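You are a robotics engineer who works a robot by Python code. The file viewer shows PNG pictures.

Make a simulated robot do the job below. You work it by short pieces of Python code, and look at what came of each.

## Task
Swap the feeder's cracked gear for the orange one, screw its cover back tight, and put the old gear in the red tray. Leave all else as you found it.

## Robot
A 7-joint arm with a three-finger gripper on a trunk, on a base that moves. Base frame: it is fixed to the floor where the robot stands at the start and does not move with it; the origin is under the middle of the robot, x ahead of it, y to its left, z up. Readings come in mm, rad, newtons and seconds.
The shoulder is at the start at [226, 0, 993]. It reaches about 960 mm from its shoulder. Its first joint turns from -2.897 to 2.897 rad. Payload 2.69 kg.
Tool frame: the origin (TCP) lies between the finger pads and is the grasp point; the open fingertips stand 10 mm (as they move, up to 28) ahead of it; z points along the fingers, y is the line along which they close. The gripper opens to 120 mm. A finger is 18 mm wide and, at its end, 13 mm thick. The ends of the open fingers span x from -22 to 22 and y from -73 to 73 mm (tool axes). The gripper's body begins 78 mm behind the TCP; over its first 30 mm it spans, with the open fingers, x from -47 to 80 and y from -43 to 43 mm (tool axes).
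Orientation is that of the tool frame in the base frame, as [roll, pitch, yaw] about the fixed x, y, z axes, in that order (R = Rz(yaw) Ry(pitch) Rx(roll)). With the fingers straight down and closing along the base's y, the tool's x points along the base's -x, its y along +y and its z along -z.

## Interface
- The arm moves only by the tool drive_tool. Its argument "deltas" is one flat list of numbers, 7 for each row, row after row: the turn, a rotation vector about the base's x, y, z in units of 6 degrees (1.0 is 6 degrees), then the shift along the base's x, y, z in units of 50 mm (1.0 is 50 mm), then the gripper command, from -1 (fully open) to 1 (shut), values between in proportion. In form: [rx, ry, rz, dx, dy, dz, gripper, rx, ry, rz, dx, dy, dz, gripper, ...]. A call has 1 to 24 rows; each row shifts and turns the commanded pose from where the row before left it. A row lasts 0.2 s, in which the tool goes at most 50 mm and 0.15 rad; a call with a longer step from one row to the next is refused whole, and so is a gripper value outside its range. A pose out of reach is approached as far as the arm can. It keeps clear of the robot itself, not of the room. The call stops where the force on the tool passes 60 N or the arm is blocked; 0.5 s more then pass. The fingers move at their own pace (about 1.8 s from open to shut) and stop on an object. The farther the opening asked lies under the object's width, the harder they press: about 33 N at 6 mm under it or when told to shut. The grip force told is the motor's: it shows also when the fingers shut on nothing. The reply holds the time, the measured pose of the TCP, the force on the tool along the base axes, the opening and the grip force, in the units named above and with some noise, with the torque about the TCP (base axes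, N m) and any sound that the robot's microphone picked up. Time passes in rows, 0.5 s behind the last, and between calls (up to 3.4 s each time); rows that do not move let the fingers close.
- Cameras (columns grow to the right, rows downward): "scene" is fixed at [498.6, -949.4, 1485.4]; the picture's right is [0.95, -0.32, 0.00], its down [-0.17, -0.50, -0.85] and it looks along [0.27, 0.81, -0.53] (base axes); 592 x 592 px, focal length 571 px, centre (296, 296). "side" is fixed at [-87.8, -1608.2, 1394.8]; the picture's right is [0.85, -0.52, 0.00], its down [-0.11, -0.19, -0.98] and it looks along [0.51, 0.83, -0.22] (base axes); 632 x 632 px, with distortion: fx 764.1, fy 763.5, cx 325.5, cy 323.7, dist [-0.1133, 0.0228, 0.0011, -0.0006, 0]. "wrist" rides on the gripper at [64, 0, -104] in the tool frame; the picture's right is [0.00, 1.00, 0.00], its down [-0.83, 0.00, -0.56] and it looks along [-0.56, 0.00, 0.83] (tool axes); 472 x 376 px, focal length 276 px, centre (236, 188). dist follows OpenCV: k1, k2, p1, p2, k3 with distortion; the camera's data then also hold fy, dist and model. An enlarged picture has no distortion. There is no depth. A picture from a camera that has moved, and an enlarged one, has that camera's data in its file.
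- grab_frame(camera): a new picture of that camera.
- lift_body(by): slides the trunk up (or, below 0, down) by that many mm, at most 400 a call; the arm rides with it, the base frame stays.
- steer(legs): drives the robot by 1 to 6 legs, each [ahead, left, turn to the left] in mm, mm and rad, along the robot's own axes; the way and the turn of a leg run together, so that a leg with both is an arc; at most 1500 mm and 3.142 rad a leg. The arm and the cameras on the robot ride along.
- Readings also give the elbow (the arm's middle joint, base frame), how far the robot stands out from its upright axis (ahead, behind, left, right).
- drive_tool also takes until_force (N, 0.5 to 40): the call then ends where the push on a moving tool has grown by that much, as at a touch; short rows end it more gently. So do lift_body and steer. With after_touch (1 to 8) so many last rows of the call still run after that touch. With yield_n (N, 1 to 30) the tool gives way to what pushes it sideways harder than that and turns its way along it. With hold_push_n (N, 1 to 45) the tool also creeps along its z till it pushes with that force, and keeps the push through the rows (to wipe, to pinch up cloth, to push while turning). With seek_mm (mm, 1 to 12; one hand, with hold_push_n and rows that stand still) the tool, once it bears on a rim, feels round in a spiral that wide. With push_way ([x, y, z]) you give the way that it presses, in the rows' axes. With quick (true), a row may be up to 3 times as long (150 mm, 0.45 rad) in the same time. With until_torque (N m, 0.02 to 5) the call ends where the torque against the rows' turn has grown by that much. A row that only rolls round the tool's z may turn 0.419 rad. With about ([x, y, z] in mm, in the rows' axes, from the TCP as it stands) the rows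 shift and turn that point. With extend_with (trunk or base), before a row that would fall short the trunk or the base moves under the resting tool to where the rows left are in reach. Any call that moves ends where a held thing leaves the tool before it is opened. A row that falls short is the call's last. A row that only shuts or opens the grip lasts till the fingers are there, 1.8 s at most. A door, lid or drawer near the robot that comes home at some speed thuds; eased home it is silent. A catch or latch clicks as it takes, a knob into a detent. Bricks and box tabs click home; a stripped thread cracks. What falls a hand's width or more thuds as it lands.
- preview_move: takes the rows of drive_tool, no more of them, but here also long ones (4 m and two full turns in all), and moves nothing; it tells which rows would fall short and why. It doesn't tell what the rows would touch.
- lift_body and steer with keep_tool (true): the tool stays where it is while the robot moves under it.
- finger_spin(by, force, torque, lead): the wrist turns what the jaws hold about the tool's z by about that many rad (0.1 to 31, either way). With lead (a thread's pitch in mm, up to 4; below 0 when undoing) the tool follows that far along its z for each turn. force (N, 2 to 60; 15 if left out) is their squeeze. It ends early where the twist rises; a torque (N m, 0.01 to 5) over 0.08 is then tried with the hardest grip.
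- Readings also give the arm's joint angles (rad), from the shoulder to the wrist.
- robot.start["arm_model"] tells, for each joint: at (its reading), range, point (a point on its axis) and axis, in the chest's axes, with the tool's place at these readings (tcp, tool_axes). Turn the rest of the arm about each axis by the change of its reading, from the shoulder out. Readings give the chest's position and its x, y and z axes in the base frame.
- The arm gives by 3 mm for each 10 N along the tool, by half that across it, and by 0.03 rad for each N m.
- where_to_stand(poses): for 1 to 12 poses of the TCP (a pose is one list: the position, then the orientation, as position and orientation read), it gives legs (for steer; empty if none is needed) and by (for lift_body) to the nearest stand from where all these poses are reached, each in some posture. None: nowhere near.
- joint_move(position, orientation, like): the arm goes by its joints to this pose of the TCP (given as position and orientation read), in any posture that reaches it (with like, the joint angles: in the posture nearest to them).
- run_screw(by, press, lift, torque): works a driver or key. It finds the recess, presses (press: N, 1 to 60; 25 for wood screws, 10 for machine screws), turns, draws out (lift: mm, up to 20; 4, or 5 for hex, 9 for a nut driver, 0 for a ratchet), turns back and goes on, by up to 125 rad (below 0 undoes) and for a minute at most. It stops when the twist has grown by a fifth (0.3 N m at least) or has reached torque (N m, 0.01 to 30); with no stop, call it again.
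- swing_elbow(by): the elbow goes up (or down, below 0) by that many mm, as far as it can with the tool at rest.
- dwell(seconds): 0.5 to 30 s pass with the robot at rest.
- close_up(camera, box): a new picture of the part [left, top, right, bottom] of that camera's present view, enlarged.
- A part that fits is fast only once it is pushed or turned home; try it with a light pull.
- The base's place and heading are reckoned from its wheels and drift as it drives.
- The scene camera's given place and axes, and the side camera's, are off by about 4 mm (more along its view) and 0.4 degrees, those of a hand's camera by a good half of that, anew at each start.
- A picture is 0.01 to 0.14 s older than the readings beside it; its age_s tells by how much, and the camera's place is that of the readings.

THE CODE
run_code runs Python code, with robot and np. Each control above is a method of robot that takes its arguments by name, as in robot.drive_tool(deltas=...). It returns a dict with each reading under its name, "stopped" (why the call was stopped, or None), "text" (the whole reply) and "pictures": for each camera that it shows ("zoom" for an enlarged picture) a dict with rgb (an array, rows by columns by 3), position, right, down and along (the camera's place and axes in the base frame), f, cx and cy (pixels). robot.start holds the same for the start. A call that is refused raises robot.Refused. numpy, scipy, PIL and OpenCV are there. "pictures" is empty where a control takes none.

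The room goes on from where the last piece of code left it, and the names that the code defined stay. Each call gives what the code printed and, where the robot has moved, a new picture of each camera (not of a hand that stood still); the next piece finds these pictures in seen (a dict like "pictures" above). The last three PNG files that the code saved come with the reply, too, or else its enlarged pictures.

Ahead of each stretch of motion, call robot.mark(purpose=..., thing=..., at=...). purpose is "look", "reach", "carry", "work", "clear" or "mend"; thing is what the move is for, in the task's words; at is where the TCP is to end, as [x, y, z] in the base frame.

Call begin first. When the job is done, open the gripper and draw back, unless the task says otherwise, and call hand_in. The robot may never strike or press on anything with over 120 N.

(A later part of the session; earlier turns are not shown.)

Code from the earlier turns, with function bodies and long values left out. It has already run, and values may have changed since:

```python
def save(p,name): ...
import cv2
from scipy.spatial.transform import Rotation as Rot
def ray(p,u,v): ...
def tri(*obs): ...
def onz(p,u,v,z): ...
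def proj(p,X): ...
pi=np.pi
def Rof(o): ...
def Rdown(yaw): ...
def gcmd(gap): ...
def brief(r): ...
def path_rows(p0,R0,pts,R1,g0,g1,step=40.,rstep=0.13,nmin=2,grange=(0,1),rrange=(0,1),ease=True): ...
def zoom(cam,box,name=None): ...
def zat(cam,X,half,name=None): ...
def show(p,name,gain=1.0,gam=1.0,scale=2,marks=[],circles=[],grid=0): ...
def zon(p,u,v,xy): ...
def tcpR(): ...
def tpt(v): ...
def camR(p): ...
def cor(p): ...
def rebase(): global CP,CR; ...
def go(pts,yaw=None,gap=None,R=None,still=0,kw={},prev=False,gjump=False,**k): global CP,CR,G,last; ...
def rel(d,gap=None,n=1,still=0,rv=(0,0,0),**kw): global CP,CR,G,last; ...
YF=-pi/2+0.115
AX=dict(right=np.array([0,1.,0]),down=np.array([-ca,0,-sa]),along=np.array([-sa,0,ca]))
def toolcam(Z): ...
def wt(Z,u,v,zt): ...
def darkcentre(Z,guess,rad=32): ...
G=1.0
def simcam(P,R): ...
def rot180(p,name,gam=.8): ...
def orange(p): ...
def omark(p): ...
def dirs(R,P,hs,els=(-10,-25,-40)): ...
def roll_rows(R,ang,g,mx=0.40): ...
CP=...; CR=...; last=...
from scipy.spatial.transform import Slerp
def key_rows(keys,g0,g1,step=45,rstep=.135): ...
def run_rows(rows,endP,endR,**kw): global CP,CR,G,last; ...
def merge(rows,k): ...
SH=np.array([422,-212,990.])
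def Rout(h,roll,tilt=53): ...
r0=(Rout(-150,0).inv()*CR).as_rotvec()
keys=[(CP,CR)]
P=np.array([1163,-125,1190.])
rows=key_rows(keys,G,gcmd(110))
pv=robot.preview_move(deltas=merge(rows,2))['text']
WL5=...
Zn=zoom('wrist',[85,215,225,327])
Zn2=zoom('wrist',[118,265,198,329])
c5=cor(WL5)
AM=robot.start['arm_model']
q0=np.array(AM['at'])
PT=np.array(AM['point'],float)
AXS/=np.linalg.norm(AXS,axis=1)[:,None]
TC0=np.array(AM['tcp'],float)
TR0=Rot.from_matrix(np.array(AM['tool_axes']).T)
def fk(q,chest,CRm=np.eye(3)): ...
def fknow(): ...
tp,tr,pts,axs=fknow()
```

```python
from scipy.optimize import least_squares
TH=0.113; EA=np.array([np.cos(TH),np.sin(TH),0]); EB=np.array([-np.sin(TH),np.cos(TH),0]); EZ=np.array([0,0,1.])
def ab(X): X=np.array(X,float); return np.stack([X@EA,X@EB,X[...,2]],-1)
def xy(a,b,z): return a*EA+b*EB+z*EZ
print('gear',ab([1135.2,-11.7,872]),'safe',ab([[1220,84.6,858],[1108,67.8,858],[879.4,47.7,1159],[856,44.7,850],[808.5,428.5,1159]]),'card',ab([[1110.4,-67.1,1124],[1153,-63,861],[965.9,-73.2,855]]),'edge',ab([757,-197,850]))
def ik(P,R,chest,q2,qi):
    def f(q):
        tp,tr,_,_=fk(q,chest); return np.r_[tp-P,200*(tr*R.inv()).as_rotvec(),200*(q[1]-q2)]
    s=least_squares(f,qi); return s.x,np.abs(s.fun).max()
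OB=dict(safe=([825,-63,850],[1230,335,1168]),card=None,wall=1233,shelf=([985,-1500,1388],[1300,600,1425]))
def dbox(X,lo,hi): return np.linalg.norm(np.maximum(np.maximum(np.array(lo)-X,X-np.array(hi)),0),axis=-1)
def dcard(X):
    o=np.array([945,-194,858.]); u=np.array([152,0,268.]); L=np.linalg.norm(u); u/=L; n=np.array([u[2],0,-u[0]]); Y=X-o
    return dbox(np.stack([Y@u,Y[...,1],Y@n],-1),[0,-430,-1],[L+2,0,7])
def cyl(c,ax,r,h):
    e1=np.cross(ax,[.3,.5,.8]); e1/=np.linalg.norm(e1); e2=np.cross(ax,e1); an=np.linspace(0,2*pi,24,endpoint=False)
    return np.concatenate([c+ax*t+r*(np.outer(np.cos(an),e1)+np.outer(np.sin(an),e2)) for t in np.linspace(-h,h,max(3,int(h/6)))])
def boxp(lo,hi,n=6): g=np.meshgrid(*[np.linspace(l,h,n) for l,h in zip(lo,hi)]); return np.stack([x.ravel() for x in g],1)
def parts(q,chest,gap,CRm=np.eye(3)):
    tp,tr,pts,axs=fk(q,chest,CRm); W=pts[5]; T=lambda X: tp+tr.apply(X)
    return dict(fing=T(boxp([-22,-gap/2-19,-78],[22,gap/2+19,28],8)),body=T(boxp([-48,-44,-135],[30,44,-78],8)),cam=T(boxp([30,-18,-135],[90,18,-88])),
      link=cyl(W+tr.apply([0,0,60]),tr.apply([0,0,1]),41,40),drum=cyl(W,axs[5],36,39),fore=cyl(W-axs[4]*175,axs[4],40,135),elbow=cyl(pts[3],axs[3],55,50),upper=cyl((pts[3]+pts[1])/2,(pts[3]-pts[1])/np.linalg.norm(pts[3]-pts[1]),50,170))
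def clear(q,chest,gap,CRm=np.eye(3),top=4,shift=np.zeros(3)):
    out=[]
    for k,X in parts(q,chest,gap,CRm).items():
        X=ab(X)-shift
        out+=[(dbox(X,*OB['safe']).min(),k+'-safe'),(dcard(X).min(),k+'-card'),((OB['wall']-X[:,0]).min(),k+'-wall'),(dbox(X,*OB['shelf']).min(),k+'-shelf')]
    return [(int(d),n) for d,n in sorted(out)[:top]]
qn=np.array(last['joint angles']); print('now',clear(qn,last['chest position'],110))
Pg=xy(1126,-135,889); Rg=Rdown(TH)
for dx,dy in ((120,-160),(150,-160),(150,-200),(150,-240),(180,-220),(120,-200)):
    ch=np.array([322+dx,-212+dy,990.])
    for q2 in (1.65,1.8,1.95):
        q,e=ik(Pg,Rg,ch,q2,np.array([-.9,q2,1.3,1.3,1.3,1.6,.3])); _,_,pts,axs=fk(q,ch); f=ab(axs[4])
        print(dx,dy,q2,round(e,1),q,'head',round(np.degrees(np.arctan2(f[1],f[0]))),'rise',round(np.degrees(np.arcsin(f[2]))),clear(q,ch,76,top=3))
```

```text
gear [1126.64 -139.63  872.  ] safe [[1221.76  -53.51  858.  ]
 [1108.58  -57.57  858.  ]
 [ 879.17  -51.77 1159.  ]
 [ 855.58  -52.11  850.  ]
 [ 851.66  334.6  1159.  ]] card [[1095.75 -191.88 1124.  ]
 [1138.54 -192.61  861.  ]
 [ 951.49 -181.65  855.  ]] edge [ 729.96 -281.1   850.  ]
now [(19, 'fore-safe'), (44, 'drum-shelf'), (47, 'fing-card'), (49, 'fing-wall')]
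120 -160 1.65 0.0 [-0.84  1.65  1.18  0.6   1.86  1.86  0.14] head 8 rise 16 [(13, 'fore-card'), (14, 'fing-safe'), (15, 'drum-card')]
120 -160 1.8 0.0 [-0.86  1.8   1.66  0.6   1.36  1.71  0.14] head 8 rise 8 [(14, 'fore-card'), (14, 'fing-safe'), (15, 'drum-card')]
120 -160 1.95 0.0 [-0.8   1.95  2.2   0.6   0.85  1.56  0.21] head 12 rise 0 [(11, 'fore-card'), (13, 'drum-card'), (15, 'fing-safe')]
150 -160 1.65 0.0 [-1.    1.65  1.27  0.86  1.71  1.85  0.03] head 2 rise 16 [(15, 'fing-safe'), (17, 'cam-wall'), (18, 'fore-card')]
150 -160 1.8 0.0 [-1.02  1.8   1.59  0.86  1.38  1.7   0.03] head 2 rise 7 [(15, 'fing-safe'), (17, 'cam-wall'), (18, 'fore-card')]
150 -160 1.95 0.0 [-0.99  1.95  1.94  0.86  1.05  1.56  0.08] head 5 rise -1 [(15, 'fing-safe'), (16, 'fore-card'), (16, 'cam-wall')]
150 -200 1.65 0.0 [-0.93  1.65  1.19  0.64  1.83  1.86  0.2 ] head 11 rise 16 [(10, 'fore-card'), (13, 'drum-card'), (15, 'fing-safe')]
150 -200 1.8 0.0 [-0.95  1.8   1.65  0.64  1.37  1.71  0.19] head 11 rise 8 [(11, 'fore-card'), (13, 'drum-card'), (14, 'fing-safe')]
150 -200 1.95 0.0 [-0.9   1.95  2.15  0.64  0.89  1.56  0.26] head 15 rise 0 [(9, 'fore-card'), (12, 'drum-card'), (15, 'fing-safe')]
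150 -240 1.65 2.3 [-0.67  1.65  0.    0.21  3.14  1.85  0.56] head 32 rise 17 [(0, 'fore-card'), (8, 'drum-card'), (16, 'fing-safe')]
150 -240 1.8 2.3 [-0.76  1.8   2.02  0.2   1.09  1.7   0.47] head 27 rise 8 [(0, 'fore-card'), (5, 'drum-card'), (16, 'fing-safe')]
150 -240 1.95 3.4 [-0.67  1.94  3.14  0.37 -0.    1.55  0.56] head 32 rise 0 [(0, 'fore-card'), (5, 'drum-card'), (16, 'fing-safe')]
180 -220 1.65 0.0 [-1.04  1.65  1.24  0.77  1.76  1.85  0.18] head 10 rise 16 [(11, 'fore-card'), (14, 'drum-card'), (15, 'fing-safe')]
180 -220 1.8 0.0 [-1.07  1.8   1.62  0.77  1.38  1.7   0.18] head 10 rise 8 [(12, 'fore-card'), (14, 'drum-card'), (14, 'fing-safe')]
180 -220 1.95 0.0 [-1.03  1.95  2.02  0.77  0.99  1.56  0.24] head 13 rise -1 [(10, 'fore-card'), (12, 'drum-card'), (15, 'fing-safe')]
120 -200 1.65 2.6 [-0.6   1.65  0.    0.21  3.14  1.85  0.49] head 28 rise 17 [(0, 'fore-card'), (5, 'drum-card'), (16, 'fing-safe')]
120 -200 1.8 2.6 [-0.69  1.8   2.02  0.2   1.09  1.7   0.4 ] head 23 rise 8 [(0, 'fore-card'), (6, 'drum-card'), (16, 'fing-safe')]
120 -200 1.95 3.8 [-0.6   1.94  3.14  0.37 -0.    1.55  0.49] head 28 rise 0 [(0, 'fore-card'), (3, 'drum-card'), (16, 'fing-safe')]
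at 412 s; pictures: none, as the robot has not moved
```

```python
OB['safe']=([825,-58,850],[1230,335,1168])
def Rg_(t): return Rdown(TH)*Rot.from_euler('y',np.radians(t))
KEYS=[(xy(1135,-128,1190),Rg_(58),36),(xy(1135,-128,1130),Rg_(44),36),(xy(1130,-130,1060),Rg_(29),36),(xy(1126,-132,990),Rg_(14),50),(xy(1126,-134,935),Rg_(0),72),(xy(1126,-134,889),Rg_(0),72)]
dx,dy=172,-180
for q2 in (1.7,1.85,2.0):
    q=qn.copy(); print('q2',q2)
    for s in (.5,1):
        ch=np.array([322+dx*s,-212+dy*s,988.]); q,e=ik(CP,CR,ch,q2,q); print('  drive',round(e,1),q,clear(q,ch,110,top=2))
    for P_,R_,g_ in KEYS:
        q,e=ik(P_,R_,ch,q2,q); print('  ',ab(P_),round(e,1),q,clear(q,ch,g_,top=3))
```

```text
q2 1.7
  drive 0.0 [-1.    1.7   0.82  1.47  1.97  1.38 -0.4 ] [(25, 'fore-safe'), (43, 'drum-shelf')]
  drive 0.0 [-1.32  1.7   0.81  1.59  1.73  1.32 -0.3 ] [(45, 'drum-shelf'), (48, 'fing-wall')]
   [1135. -128. 1190.] 0.0 [-1.37  1.7   0.79  1.35  1.73  1.36 -0.1 ] [(18, 'fore-safe'), (33, 'fing-safe'), (34, 'body-safe')]
   [1135. -128. 1130.] 0.0 [-1.3   1.7   0.83  1.27  1.74  1.55 -0.07] [(16, 'fore-safe'), (26, 'body-safe'), (29, 'fing-card')]
   [1130. -130. 1060.] 0.0 [-1.24  1.7   0.93  1.19  1.72  1.7  -0.05] [(20, 'body-card'), (20, 'fore-safe'), (26, 'fing-card')]
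   [1126. -132.  990.] 0.0 [-1.16  1.7   1.07  1.06  1.71  1.82 -0.01] [(18, 'body-card'), (21, 'link-card'), (23, 'fing-card')]
   [1126. -134.  935.] 0.0 [-1.02  1.7   1.19  0.82  1.74  1.94  0.09] [(16, 'body-card'), (16, 'cam-wall'), (20, 'fing-safe')]
   [1126. -134.  889.] 0.0 [-1.08  1.7   1.37  0.91  1.59  1.81  0.04] [(16, 'cam-wall'), (18, 'fore-card'), (19, 'drum-card')]
q2 1.85
  drive 0.0 [-1.12  1.85  1.    1.47  1.78  1.2  -0.46] [(35, 'fore-safe'), (42, 'drum-shelf')]
  drive 0.0 [-1.44  1.85  0.98  1.59  1.55  1.13 -0.31] [(45, 'drum-shelf'), (48, 'fing-wall')]
   [1135. -128. 1190.] 0.0 [-1.49  1.85  1.    1.35  1.49  1.17 -0.11] [(32, 'fing-safe'), (34, 'body-safe'), (38, 'fore-safe')]
   [1135. -128. 1130.] 0.0 [-1.41  1.85  1.06  1.27  1.49  1.36 -0.08] [(24, 'fore-safe'), (26, 'body-safe'), (29, 'fing-card')]
   [1130. -130. 1060.] 0.0 [-1.33  1.85  1.17  1.19  1.47  1.53 -0.05] [(20, 'body-card'), (21, 'fore-safe'), (27, 'fing-card')]
   [1126. -132.  990.] 0.0 [-1.22  1.85  1.34  1.06  1.43  1.66 -0.01] [(17, 'body-card'), (21, 'link-card'), (23, 'fing-card')]
   [1126. -134.  935.] 0.0 [-1.05  1.85  1.54  0.82  1.38  1.78  0.09] [(16, 'body-card'), (16, 'cam-wall'), (20, 'fing-safe')]
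   [1126. -134.  889.] 0.0 [-1.08  1.85  1.68  0.91  1.28  1.66  0.06] [(17, 'cam-wall'), (18, 'fore-card'), (18, 'drum-card')]
q2 2.0
  drive 0.0 [-1.21  2.    1.16  1.47  1.6   1.03 -0.48] [(41, 'drum-shelf'), (48, 'fing-wall')]
  drive 0.0 [-1.54  2.    1.11  1.59  1.36  0.96 -0.29] [(45, 'drum-shelf'), (48, 'fing-wall')]
   [1135. -128. 1190.] 0.0 [-1.57  2.    1.18  1.35  1.26  1.   -0.07] [(32, 'fing-safe'), (34, 'body-safe'), (50, 'drum-shelf')]
   [1135. -128. 1130.] 0.0 [-1.48  2.    1.26  1.27  1.25  1.2  -0.04] [(26, 'body-safe'), (29, 'fing-card'), (32, 'fing-safe')]
   [1130. -130. 1060.] 0.0 [-1.38  2.    1.39  1.19  1.23  1.38 -0.02] [(20, 'body-card'), (27, 'fing-card'), (27, 'body-safe')]
   [1126. -132.  990.] 0.0 [-1.24  2.    1.59  1.06  1.18  1.52  0.03] [(18, 'body-card'), (21, 'link-card'), (23, 'fing-card')]
   [1126. -134.  935.] 0.0 [-1.02  2.    1.9   0.82  1.04  1.64  0.14] [(16, 'body-card'), (17, 'cam-wall'), (21, 'fing-safe')]
   [1126. -134.  889.] 0.0 [-1.04  2.    2.02  0.91  0.96  1.52  0.13] [(15, 'fore-card'), (16, 'drum-card'), (16, 'cam-wall')]
at 412 s; pictures: none, as the robot has not moved
```

```python
robot.mark(purpose='reach',thing='orange gear',at=CP.tolist())
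last=robot.steer(legs=[[171,-181,0]],keep_tool=True); brief(last); print(last['robot x, y, heading'])
print(clear(np.array(last['joint angles']),last['chest position'],110,np.array(last['chest axes']).T))
WL6=robot.grab_frame(camera='wrist')['pictures']['wrist']
Zn3=zoom('wrist',[85,215,225,327]); show(Zn3,'a.png',gam=.6,grid=50)
```

```text
t 417.2 pos [1161.0, -124.7, 1189.5] ori [3.136, -1.049, 0.009] F [-0.5, -0.5, -0.1] T [-0.01, -0.02, 0.0] gap 110.7 grip 0.0 stop None
  q [-1.25, 1.632, 0.721, 1.583, 1.826, 1.419, -0.276] elbow [729.1, -64.0, 1036.1] chest [493.5, -396.3, 986.6]
[364.1, -396.4, 0.001]
[(46, 'drum-shelf'), (49, 'fing-wall'), (49, 'fing-card'), (52, 'cam-shelf')]
at 417 s; pictures: scene, wrist, side, a.png
```

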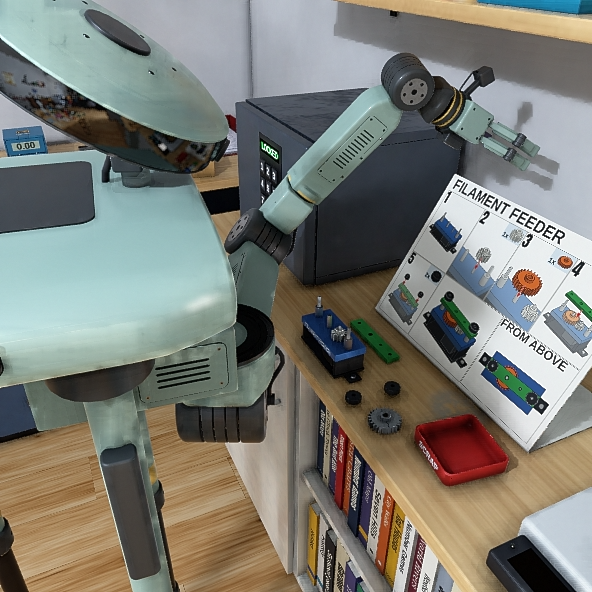

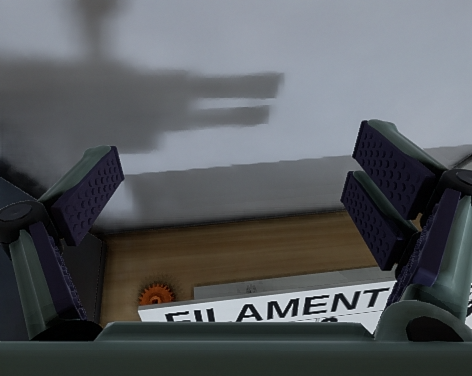

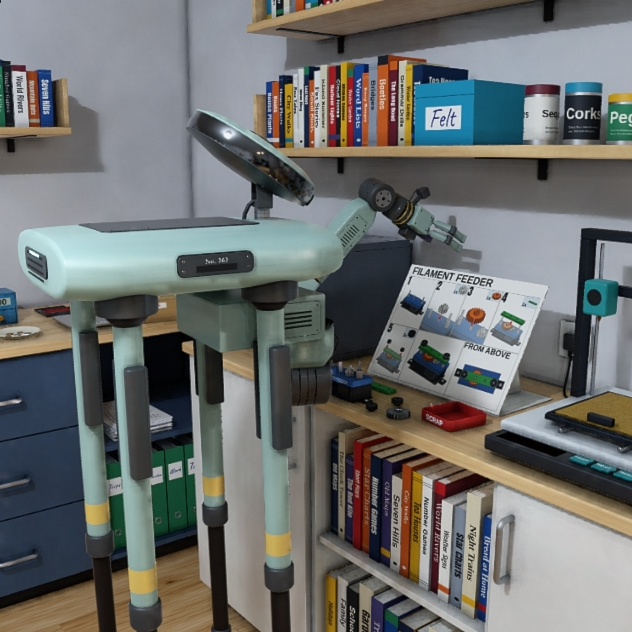

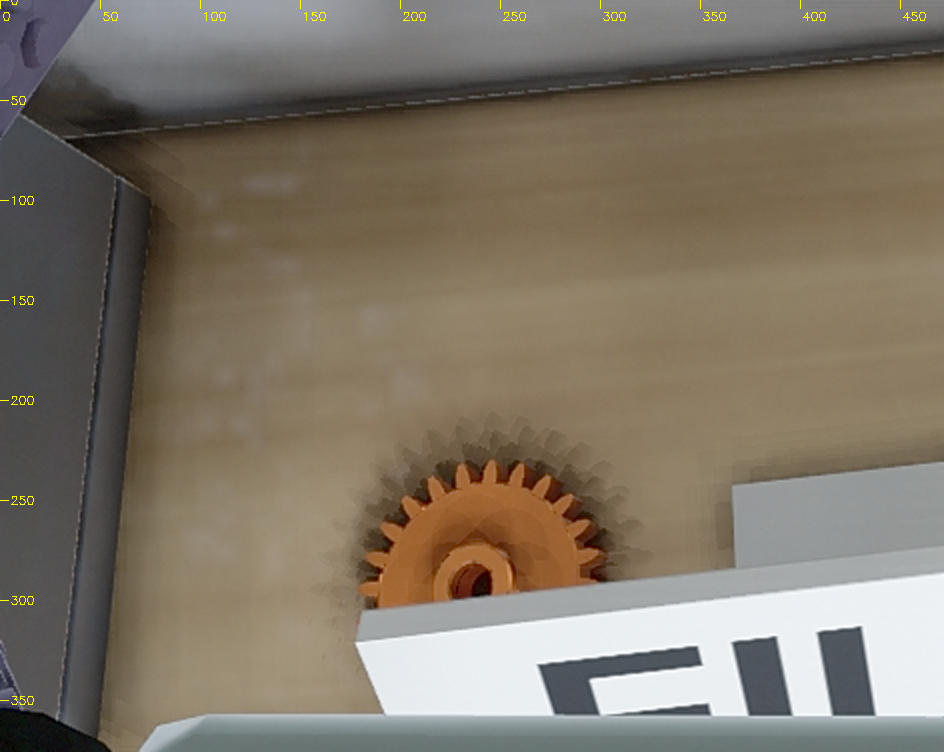

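```python
c6=cor(Zn3); print('gear',ab(onz(c6,237,291,876)),'prev',ab(onz(cor(Zn),233.5,291,876)),'card',ab(onz(c6,178,321,1124)),ab(onz(cor(Zn),169.5,322,1124)),'plate',ab(onz(c6,366,243,861)),'safe',ab(onz(c6,76,100,858.5)),ab(onz(c6,51,358,858.5)))
_clear=clear
def clear(q,chest,gap,CRm=np.eye(3),top=4):
    out=_clear(q,chest,gap,CRm,top=40)
    for k,X in parts(q,chest,gap,CRm).items(): out.append((int(dbox(ab(X),[768,-345,850],[830,-215,951]).min()),k+'-feeder'))
    return sorted(out)[:top]
ch=np.array(last['chest position']); qn=np.array(last['joint angles'])
for q2 in (1.6,1.8):
    q=qn.copy(); print('q2',q2)
    for P_,R_,g_ in KEYS:
        q,e=ik(P_,R_,ch,q2,q); print('  ',ab(P_),round(e,1),fk(q,ch)[2][3],clear(q,ch,g_,top=3))
```

```text
gear [1121.2 -138.   876. ] prev [1122.89 -138.96  876.  ] card [1093.61 -191.33 1124.  ] [1095.29 -191.75 1124.  ] plate [1136.71 -191.23  861.  ] safe [1217.02  -54.5   858.5 ] [1104.39  -54.99  858.5 ]
q2 1.6
   [1135. -128. 1190.] 0.0 [ 729.36  -63.44 1026.55] [(21, 'fore-safe'), (32, 'fing-safe'), (34, 'body-safe')]
   [1135. -128. 1130.] 0.0 [ 749.42  -72.26 1025.88] [(25, 'body-safe'), (27, 'fore-safe'), (29, 'fing-card')]
   [1130. -130. 1060.] 0.0 [ 763.46  -79.12 1023.55] [(20, 'body-card'), (27, 'body-safe'), (27, 'fing-card')]
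   [1126. -132.  990.] 0.0 [ 785.54  -91.62 1020.37] [(16, 'elbow-feeder'), (18, 'body-card'), (19, 'upper-feeder')]
   [1126. -134.  935.] 0.0 [ 826.35 -121.38 1018.99] [(0, 'elbow-feeder'), (13, 'upper-feeder'), (16, 'body-card')]
   [1126. -134.  889.] 0.0 [ 804.35 -103.44 1011.63] [(8, 'upper-feeder'), (9, 'elbow-feeder'), (16, 'cam-wall')]
q2 1.8
   [1135. -128. 1190.] 0.0 [ 663.45  -56.48 1088.97] [(31, 'fore-safe'), (33, 'fing-safe'), (34, 'body-safe')]
   [1135. -128. 1130.] 0.0 [ 690.06  -62.61 1087.49] [(21, 'fore-safe'), (26, 'body-safe'), (29, 'fing-card')]
   [1130. -130. 1060.] 0.0 [ 716.33  -70.37 1084.25] [(20, 'body-card'), (23, 'fore-safe'), (26, 'fing-card')]
   [1126. -132.  990.] 0.0 [ 751.51  -84.41 1079.37] [(17, 'body-card'), (21, 'link-card'), (23, 'fing-card')]
   [1126. -134.  935.] 0.0 [ 802.67 -114.28 1073.57] [(16, 'body-card'), (17, 'cam-wall'), (20, 'fing-safe')]
   [1126. -134.  889.] 0.0 [ 790.31 -103.96 1068.2 ] [(17, 'cam-wall'), (17, 'fore-card'), (18, 'drum-card')]
at 417 s; pictures: none, as the robot has not moved
```

```python
def chk(gap=None):
    print('  clear',clear(np.array(last['joint angles']),last['chest position'],last['finger_gap'] if gap is None else gap,np.array(last['chest axes']).T,top=5),'ab',ab(last['position']))
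last=robot.swing_elbow(by=70); brief(last); chk()
rebase()
keys=[(CP,CR),(xy(1135,-140,1190),Rg_(58)),(xy(1134,-129,1165),Rg_(52)),(xy(1133,-129,1130),Rg_(44)),(xy(1128,-130,1060),Rg_(29))]
rows=key_rows(keys,gcmd(36),gcmd(36),step=30,rstep=.11); pv=robot.preview_move(deltas=rows)['text']; print(len(rows)//7,pv)
if 'every row' in pv and last['joint angles'][1]>1.76:
    robot.mark(purpose='reach',thing='orange gear',at=xy(1123,-134,889).tolist())
    run_rows(rows,*keys[-1]); chk()
    WL7=robot.grab_frame(camera='wrist')['pictures']['wrist']; show(WL7,'a.png',gam=.6,grid=50)
```

```text
t 418.3 pos [1161.8, -125.7, 1189.3] ori [3.135, -1.048, 0.013] F [0.0, 0.3, 0.1] T [0.02, 0.0, -0.02] gap 110.7 grip 0.0 stop None
  q [-1.433, 1.831, 0.96, 1.588, 1.571, 1.152, -0.316] elbow [668.0, -61.3, 1098.8] chest [492.7, -395.7, 987.7]
  clear [(46, 'drum-shelf'), (48, 'fing-card'), (50, 'fing-wall'), (53, 'cam-shelf'), (56, 'link-shelf')] ab [1140.22 -255.9  1189.3 ]
10 every row is in reach
t 420.8 pos [1135.7, 1.0, 1060.7] ori [3.14, -0.508, 0.111] F [0.4, 0.0, 0.4] T [-0.04, 0.0, 0.03] gap 36.5 grip 0.1 stop None
  q [-1.33, 1.855, 1.18, 1.164, 1.457, 1.525, -0.026] elbow [706.0, -69.4, 1101.4] chest [492.4, -395.8, 987.7]
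  >> joints allow a turn about the tool's z of: [2.967, -2.967]
  err [0.24 2.98 0.7 ]
  clear [(22, 'fore-safe'), (23, 'body-card'), (24, 'body-safe'), (29, 'fing-card'), (29, 'link-safe')] ab [1128.57 -127.07 1060.7 ]
at 421 s; pictures: scene, wrist, side, a.png
```

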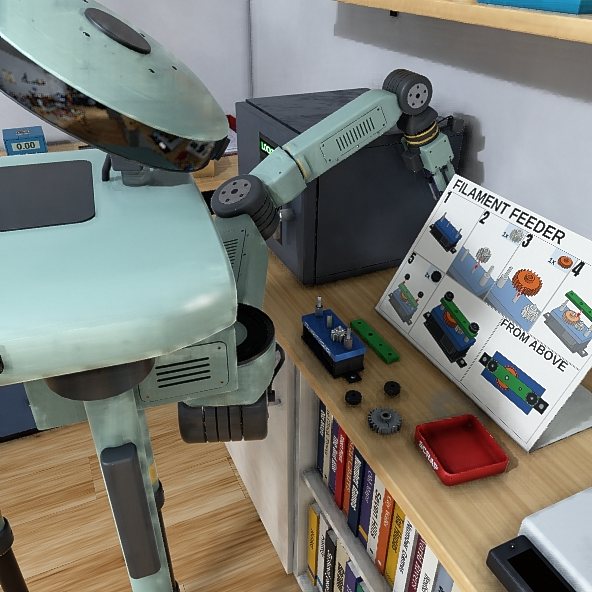

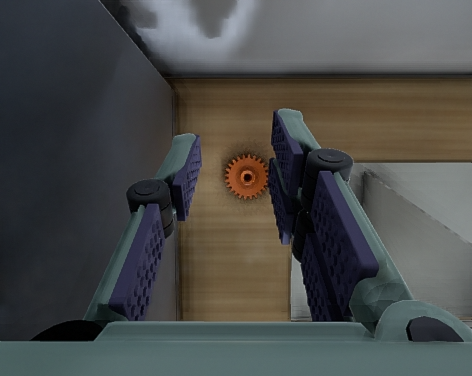

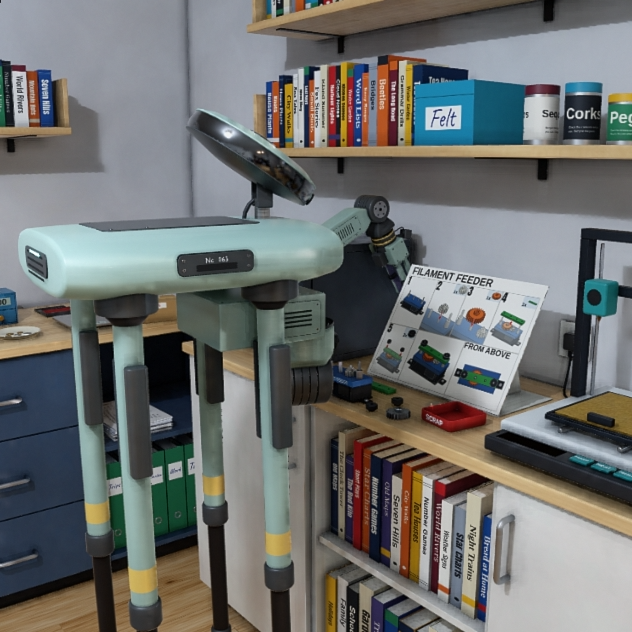

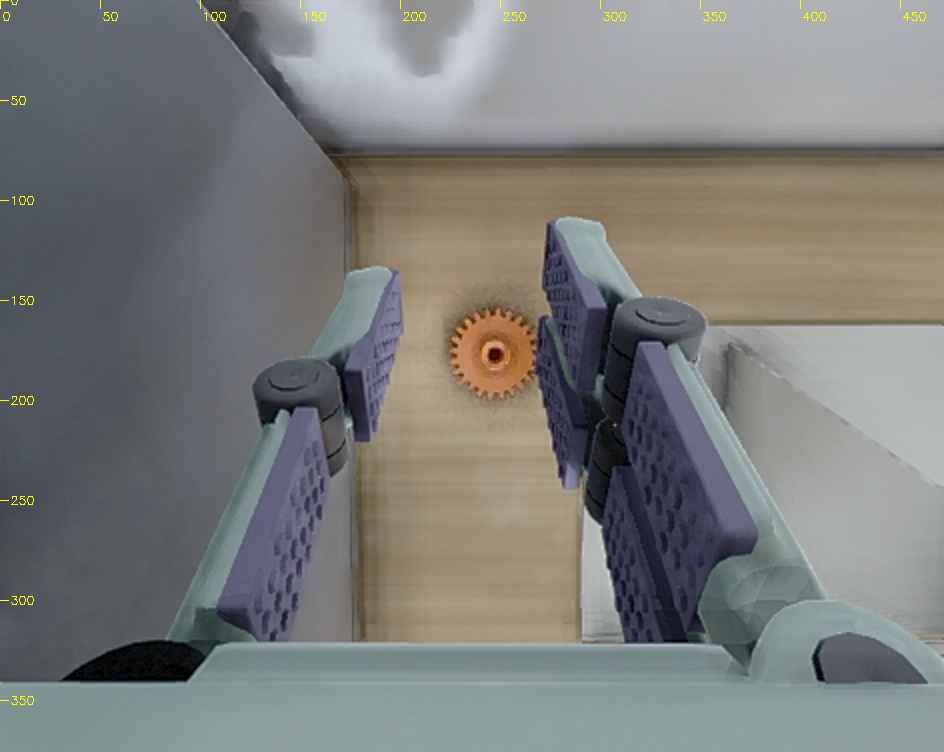

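```python
Zq=zoom('wrist',[207,145,287,209]); show(Zq,'a.png',gam=.7,grid=50)
def gearfit(Z,cam,z,guess,mask=None,N=24,rr=(22.5,25.0)):
    # rectified view of the gear's top plane
    s=8; n=int(36*s); g=(np.arange(-n,n)+.5)/s
    X,Y=np.meshgrid(g,g); P=np.stack([guess[0]+X,guess[1]+Y,np.full_like(X,z)],-1)-cam['position']
    d=P@cam['along']; u=cam['cx']+cam['f']*(P@cam['right'])/d-.5; v=cam['cy']+cam['f']*(P@cam['down'])/d-.5
    return cv2.remap(Z['rgb'],u.astype(np.float32),v.astype(np.float32),cv2.INTER_CUBIC),X,Y
c7=cor(WL7)
h=cv2.cvtColor(Zq['rgb'],cv2.COLOR_RGB2HSV); m=((h[...,0]<=13)&(h[...,1]>150)&(h[...,2]>90)).astype(np.uint8)
cnt=max(cv2.findContours(m,cv2.RETR_EXTERNAL,cv2.CHAIN_APPROX_NONE)[0],key=len)[:,0,:]+.5
Pw=np.array([onz(cor(Zq),u,v,871) for u,v in cnt]); (cx,cy),rad=cv2.minEnclosingCircle(Pw[:,:2].astype(np.float32)); print(cx,cy,rad,ab([cx,cy,871]))
an=np.arctan2(Pw[:,1]-cy,Pw[:,0]-cx); rr=np.hypot(Pw[:,1]-cy,Pw[:,0]-cx); ph=np.angle(((rr-rr.mean())*np.exp(24j*an)).sum())/24; print('tooth dir',ph,'rel gap',np.degrees(ph-TH))
print('safe',ab(onz(c7,178,95,858.5)),ab(onz(c7,180,315,858.5)),'wall',ab(onz(c7,240,77,858.5)),'plate',ab(onz(c7,291,260,861)),ab(onz(c7,291,315,861)))
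```

```text
1128.80322265625 -12.990406036376953 26.302478790283203 [1120.14 -140.19  871.  ]
tooth dir 0.02383187682823741 rel gap -5.108957124844676
safe [1215.3   -59.79  858.5 ] [948.13 -57.85 858.5 ] wall [1235.75 -131.94  858.5 ] plate [1019.14 -194.3   861.  ] [ 949.42 -195.5   861.  ]
at 421 s; pictures: a.png
```

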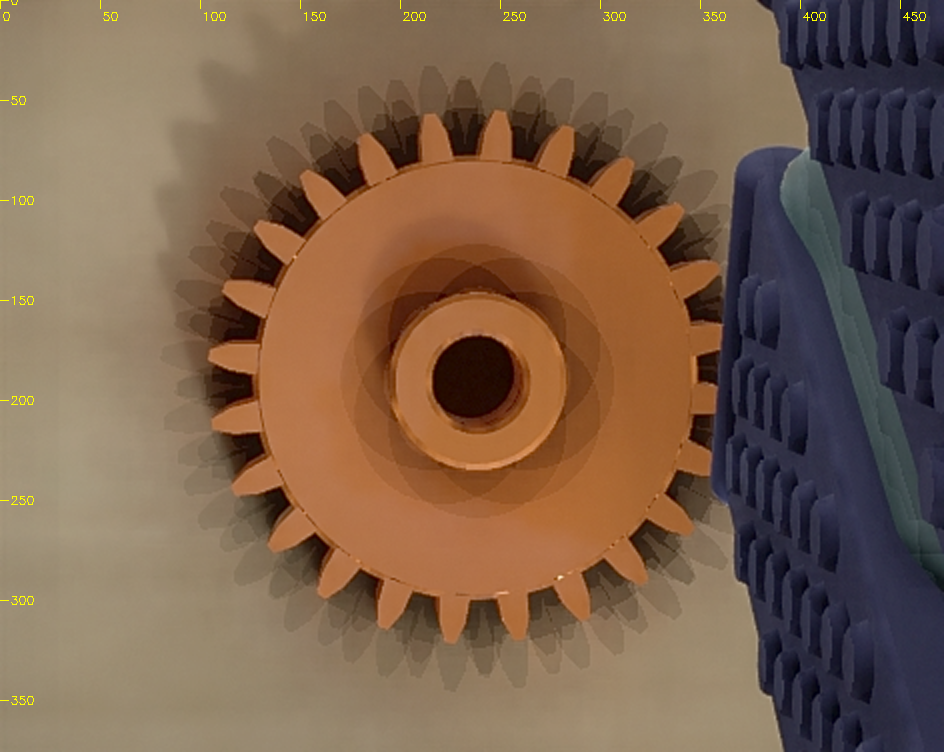

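```python
OB['safe']=([825,-59,850],[1230,335,1168])
def camtcp(Z):
    Cb=np.array([Z['right'],Z['down'],Z['along']]).T; Ct=np.array([AX['right'],AX['down'],AX['along']]).T
    R=Rot.from_matrix(Cb@np.linalg.inv(Ct)); return np.array(Z['position'])-R.apply([64,0,-104.3]),R
pc,Rc=camtcp(WL7); print('cam tcp',ab(pc),'cmd',ab(CP),Rc.as_euler('xyz'))
off=pc-CP; off[2]=0; print(off)
YG=0.024
tgt=xy(1120.1,-137,0)-0.6*off
keys=[(CP,CR),(xy(1122,-133.5,990),Rg_(14)),(tgt+[0,0,945],Rdown(TH-.03)*Rot.from_euler('y',np.radians(3))),(tgt+[0,0,910],Rdown(YG))]
q=np.array(last['joint angles'])
for P_,R_ in keys[1:]+[(tgt+[0,0,890],Rdown(YG))]:
    q,e=ik(P_+0.6*off,R_,last['chest position'],1.85,q); print(ab(P_),round(e,1),clear(q,last['chest position'],68,top=4))
rows=key_rows(keys,G,gcmd(68),step=22,rstep=.08); A=np.array(rows).reshape(-1,7); n=len(A); A[:,6]=np.interp(np.arange(n),[0,n*.3,n*.75],[G,G,gcmd(68)]); rows=A.ravel().tolist()
pv=robot.preview_move(deltas=rows)['text']; print(n,pv)
if 'every row' in pv:
    run_rows(rows,*keys[-1]); chk()
    Zq2=zoom('wrist',[136,50,336,210]); show(Zq2,'a.png',gam=.7,grid=50)
```

```text
cam tcp [1127.46 -126.76 1062.05] cmd [1128. -130. 1060.] [ 3.14 -0.51  0.12]
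[-0.91  3.16  0.  ]
[1122.  -133.5  990. ] 0.0 [(15, 'fing-card'), (18, 'body-card'), (19, 'fing-safe'), (22, 'link-card')]
[1120.43 -138.95  945.  ] 0.0 [(14, 'body-card'), (17, 'link-card'), (24, 'fing-safe'), (25, 'drum-card')]
[1120.43 -138.95  910.  ] 0.0 [(16, 'drum-card'), (19, 'body-card'), (19, 'fore-card'), (19, 'link-card')]
[1120.43 -138.95  890.  ] 0.0 [(16, 'drum-card'), (16, 'fore-card'), (21, 'cam-wall'), (21, 'link-card')]
9 every row is in reach
t 423.0 pos [1128.0, -11.3, 910.9] ori [-3.14, -0.001, 0.022] F [0.0, 0.4, 0.8] T [0.0, -0.02, 0.0] gap 67.8 grip 0.2 stop None
  q [-1.084, 1.777, 1.454, 0.904, 1.482, 1.785, 0.134] elbow [786.5, -100.3, 1067.1] chest [492.4, -395.8, 987.7]
  >> joints allow a turn about the tool's z of: [2.793, -3.142]
  err [-0.95  0.42  0.9 ]
  clear [(15, 'drum-card'), (17, 'body-card'), (17, 'link-card'), (18, 'fore-card'), (21, 'cam-wall')] ab [1119.53 -138.42  910.9 ]
at 423 s; pictures: scene, wrist, side, a.png
```

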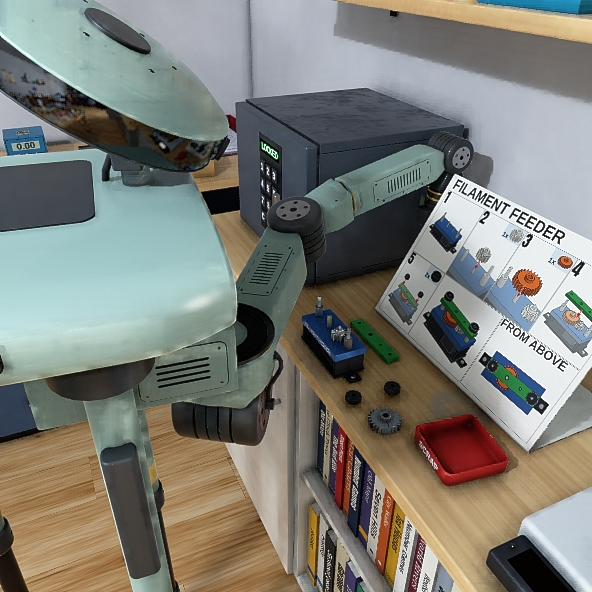

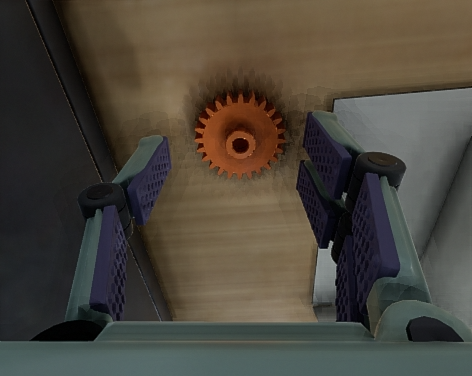

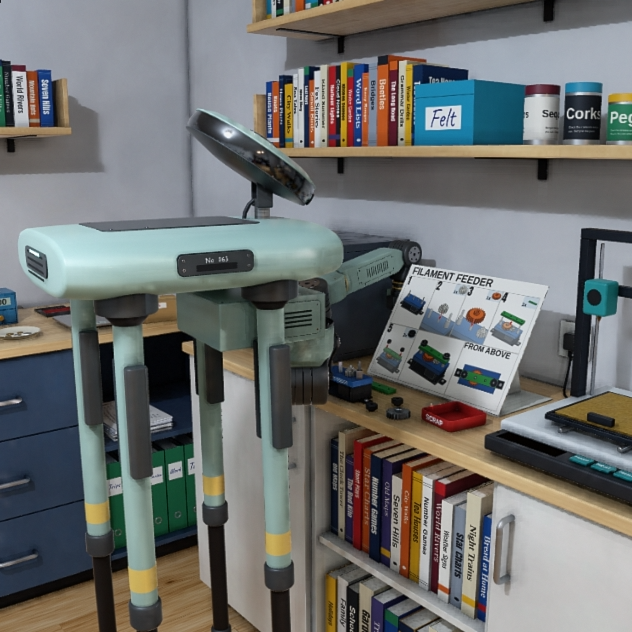

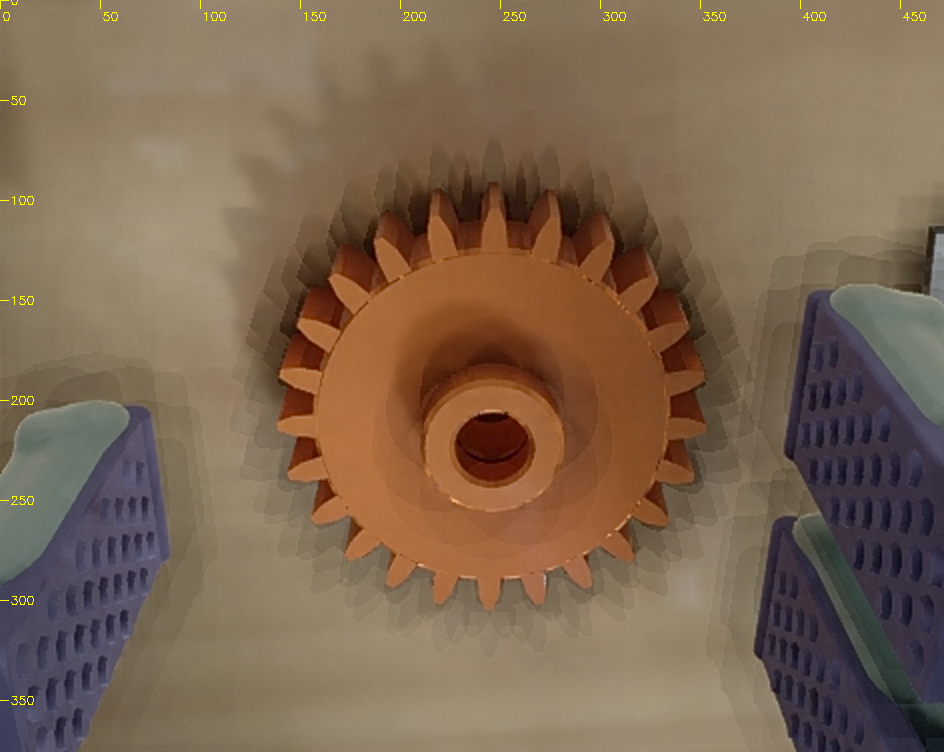

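```python
pc,Rc=camtcp(Zq2); zt=pc[2]-871
L=wt(Zq2,138,212.5,zt);Rr=wt(Zq2,353,213.5,zt);T=wt(Zq2,247,104,zt);B=wt(Zq2,244.5,305,zt);print(zt,L,Rr,T,B)
c=np.array([(L[0]+Rr[0])/2,(L[1]+Rr[1])/2,0]); print('centre',c,'hub',wt(Zq2,247,224,zt-5))
d=CR.apply([c[0]-0.3,c[1]*0.3,0]); print(d)
rel([d[0],d[1],-20.5],n=4,until_force=5)
if not last['stopped']:
    rel([0,0,0],gap=44)
    Zq3=zoom('wrist',[136,70,336,230]); show(Zq3,'a.png',gam=.7,grid=50); chk()
```

```text
39.0514342144528 [  1.88 -23.7   39.05] [ 1.62 28.54 39.05] [27.72  2.53 39.05] [-24.62   2.36  39.05]
centre [1.75 2.42 0.  ] hub [ 1.17  2.71 34.05]
[ 1.47 -0.69  0.  ]
t 424.3 pos [1130.0, -11.4, 889.4] ori [-3.14, -0.001, 0.022] F [-0.2, -0.1, -0.2] T [0.0, -0.01, 0.0] gap 67.8 grip 0.1 stop None
  q [-1.1, 1.747, 1.466, 0.941, 1.492, 1.756, 0.117] elbow [784.8, -95.2, 1051.1] chest [492.5, -395.8, 987.7]
  >> joints allow a turn about the tool's z of: [2.793, -3.142]
  cmd [1130.41  -12.41  889.5 ] err [-0.41  1.01 -0.1 ]
t 425.5 pos [1130.3, -11.3, 889.4] ori [3.14, 0.001, 0.024] F [-0.4, 0.1, -0.3] T [0.0, 0.0, 0.0] gap 50.5 grip 32.1 stop None
  q [-1.096, 1.747, 1.466, 0.932, 1.491, 1.759, 0.122] elbow [785.1, -95.3, 1053.2] chest [492.5, -395.8, 987.7]
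  >> mean force: [0.29, 0.08, -0.09]
  >> joints allow a turn about the tool's z of: [2.793, -3.142]
  cmd [1130.41  -12.41  889.5 ] err [-0.11  1.11 -0.1 ]
  clear [(15, 'drum-card'), (15, 'fore-card'), (20, 'cam-wall'), (21, 'link-card'), (25, 'body-card')] ab [1121.82 -138.68  889.4 ]
at 426 s; pictures: scene, wrist, side, a.png
```

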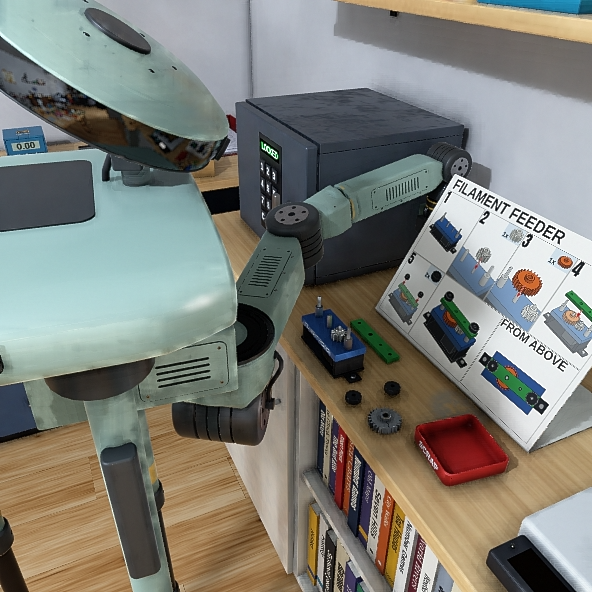

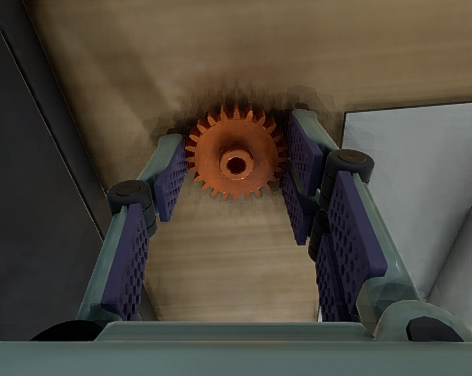

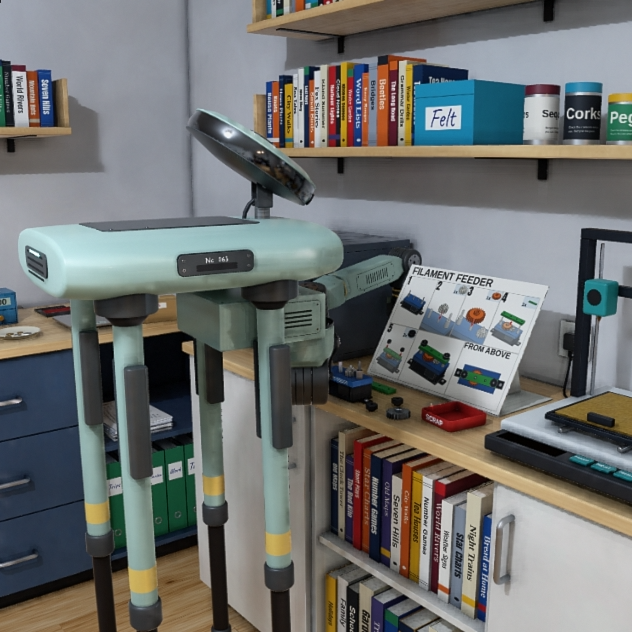

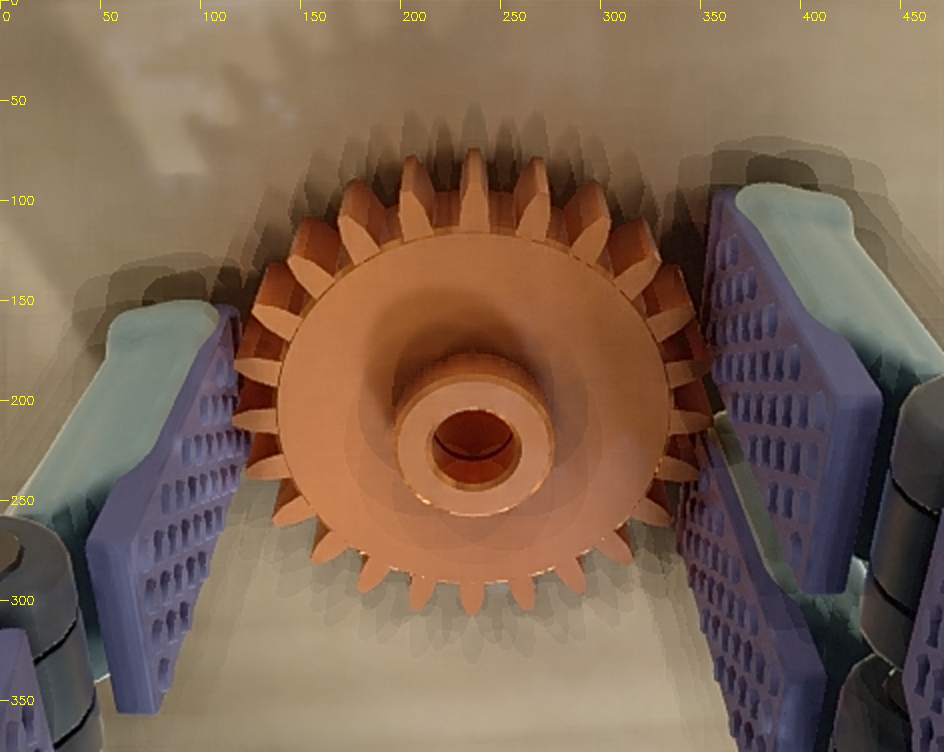

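```python
keys=[(CP,CR),(xy(1120,-135,925),Rdown(0.06)),(xy(1110,-132,970),Rg_(8)),(xy(1070,-131,1015),Rg_(12)),(xy(1000,-138,1030),Rg_(8)),(xy(940,-175,1030),Rdown(TH-.3)),(xy(880,-235,1020),Rdown(TH-.9)),(np.array([850,-172,1010.]),Rdown(YF))]
for q2 in (1.75,1.95):
  q=np.array(last['joint angles'])
  for i in range(len(keys)-1):
    for s in (.5,1):
        P_=keys[i][0]*(1-s)+keys[i+1][0]*s; R_=Slerp([0,1],Rot.concatenate([keys[i][1],keys[i+1][1]]))(s)
        q,e=ik(P_,R_,last['chest position'],q2,q); print(q2,ab(P_).round(),round(e,1),q.round(1),clear(q,last['chest position'],51,top=3))
rows=key_rows(keys,G,G,step=28,rstep=.14); print(len(rows)//7); print(robot.preview_move(deltas=rows if len(rows)<=168 else merge(rows,2))['text'])
```

```text
1.75 [1121. -137.  907.] 0.0 [-1.1  1.8  1.4  0.9  1.5  1.8  0.1] [(16, 'drum-card'), (17, 'fore-card'), (18, 'link-card')]
1.75 [1120. -135.  925.] 0.0 [-1.1  1.8  1.3  0.9  1.6  1.9  0.1] [(17, 'body-card'), (19, 'drum-card'), (21, 'link-card')]
1.75 [1115. -134.  948.] 0.0 [-1.1  1.8  1.3  1.   1.6  1.8  0.1] [(17, 'body-card'), (20, 'link-card'), (28, 'drum-card')]
1.75 [1110. -132.  970.] 0.0 [-1.2  1.8  1.2  1.   1.6  1.8  0. ] [(18, 'body-card'), (21, 'link-card'), (23, 'fing-card')]
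1.75 [1090. -131.  992.] 0.0 [-1.2  1.8  1.1  1.1  1.6  1.9 -0. ] [(17, 'fing-card'), (18, 'body-card'), (25, 'fore-safe')]
1.75 [1070. -131. 1015.] 0.0 [-1.3  1.8  1.1  1.2  1.6  1.9 -0.1] [(18, 'fing-card'), (19, 'body-card'), (20, 'fore-safe')]
1.75 [1035. -134. 1022.] 0.0 [-1.4  1.8  1.1  1.3  1.5  1.9 -0.1] [(14, 'fing-card'), (17, 'fore-safe'), (31, 'body-safe')]
1.75 [1000. -138. 1030.] 0.0 [-1.4  1.8  1.   1.4  1.5  2.  -0.1] [(11, 'fing-card'), (17, 'fore-safe'), (34, 'body-safe')]
1.75 [ 970. -156. 1030.] 0.0 [-1.5  1.8  1.   1.5  1.4  2.1 -0.1] [(27, 'fore-safe'), (32, 'fing-card'), (39, 'cam-card')]
1.75 [ 940. -175. 1030.] 0.0 [-1.5  1.8  1.   1.6  1.4  2.1  0. ] [(39, 'fore-safe'), (53, 'cam-card'), (57, 'fing-card')]
1.75 [ 910. -205. 1025.] 0.0 [-1.6  1.8  1.   1.7  1.3  2.1  0.2] [(58, 'fing-feeder'), (61, 'fing-card'), (61, 'fore-safe')]
1.75 [ 880. -235. 1020.] 0.0 [-1.6  1.8  1.   1.9  1.2  2.1  0.4] [(41, 'fing-feeder'), (79, 'fing-card'), (87, 'fore-safe')]
1.75 [ 853. -251. 1015.] 0.0 [-1.7  1.8  0.9  2.   1.1  2.   0.7] [(36, 'fing-feeder'), (100, 'fing-card'), (108, 'fore-safe')]
1.75 [ 825. -267. 1010.] 0.0 [-1.7  1.8  0.9  2.1  1.1  2.   1. ] [(31, 'fing-feeder'), (125, 'fing-card'), (130, 'fore-safe')]
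1.95 [1121. -137.  907.] 0.0 [-1.1  2.   1.8  0.9  1.1  1.6  0.2] [(14, 'drum-card'), (18, 'fore-card'), (18, 'link-card')]
1.95 [1120. -135.  925.] 0.0 [-1.1  2.   1.8  0.9  1.1  1.7  0.2] [(17, 'body-card'), (18, 'drum-card'), (21, 'link-card')]
1.95 [1115. -134.  948.] 0.0 [-1.1  2.   1.7  1.   1.2  1.6  0.1] [(17, 'body-card'), (20, 'link-card'), (28, 'drum-card')]
1.95 [1110. -132.  970.] 0.0 [-1.2  2.   1.6  1.   1.2  1.6  0. ] [(18, 'body-card'), (21, 'link-card'), (23, 'fing-card')]
1.95 [1090. -131.  992.] 0.0 [-1.3  2.   1.5  1.1  1.3  1.6  0. ] [(17, 'fing-card'), (18, 'body-card'), (28, 'body-safe')]
1.95 [1070. -131. 1015.] 0.0 [-1.4  2.   1.4  1.2  1.3  1.7 -0. ] [(18, 'body-card'), (18, 'fing-card'), (27, 'fing-safe')]
1.95 [1035. -134. 1022.] 0.0 [-1.4  2.   1.3  1.3  1.3  1.7 -0.1] [(14, 'fing-card'), (29, 'fore-safe'), (31, 'body-safe')]
1.95 [1000. -138. 1030.] 0.0 [-1.5  2.   1.3  1.4  1.2  1.8 -0.1] [(11, 'fing-card'), (34, 'body-safe'), (34, 'fing-safe')]
1.95 [ 970. -156. 1030.] 0.0 [-1.6  2.   1.2  1.5  1.2  1.8 -0. ] [(32, 'fing-card'), (39, 'cam-card'), (46, 'body-safe')]
1.95 [ 940. -175. 1030.] 0.0 [-1.6  2.   1.2  1.6  1.2  1.9  0.1] [(53, 'cam-card'), (57, 'fing-card'), (59, 'body-safe')]
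1.95 [ 910. -205. 1025.] 0.0 [-1.7  2.   1.2  1.7  1.1  1.9  0.3] [(58, 'fing-feeder'), (61, 'fing-card'), (81, 'cam-card')]
1.95 [ 880. -235. 1020.] 0.0 [-1.7  2.   1.1  1.9  1.1  1.9  0.5] [(41, 'fing-feeder'), (79, 'fing-card'), (108, 'fore-safe')]
1.95 [ 853. -251. 1015.] 0.0 [-1.8  2.   1.1  2.   1.   1.8  0.8] [(35, 'fing-feeder'), (100, 'fing-card'), (129, 'fore-safe')]
1.95 [ 825. -267. 1010.] 0.0 [-1.9  2.   1.   2.1  1.   1.8  1.1] [(31, 'fing-feeder'), (125, 'fing-card'), (137, 'body-feeder')]
21
every row is in reach
at 426 s; pictures: scene, wrist, side
```

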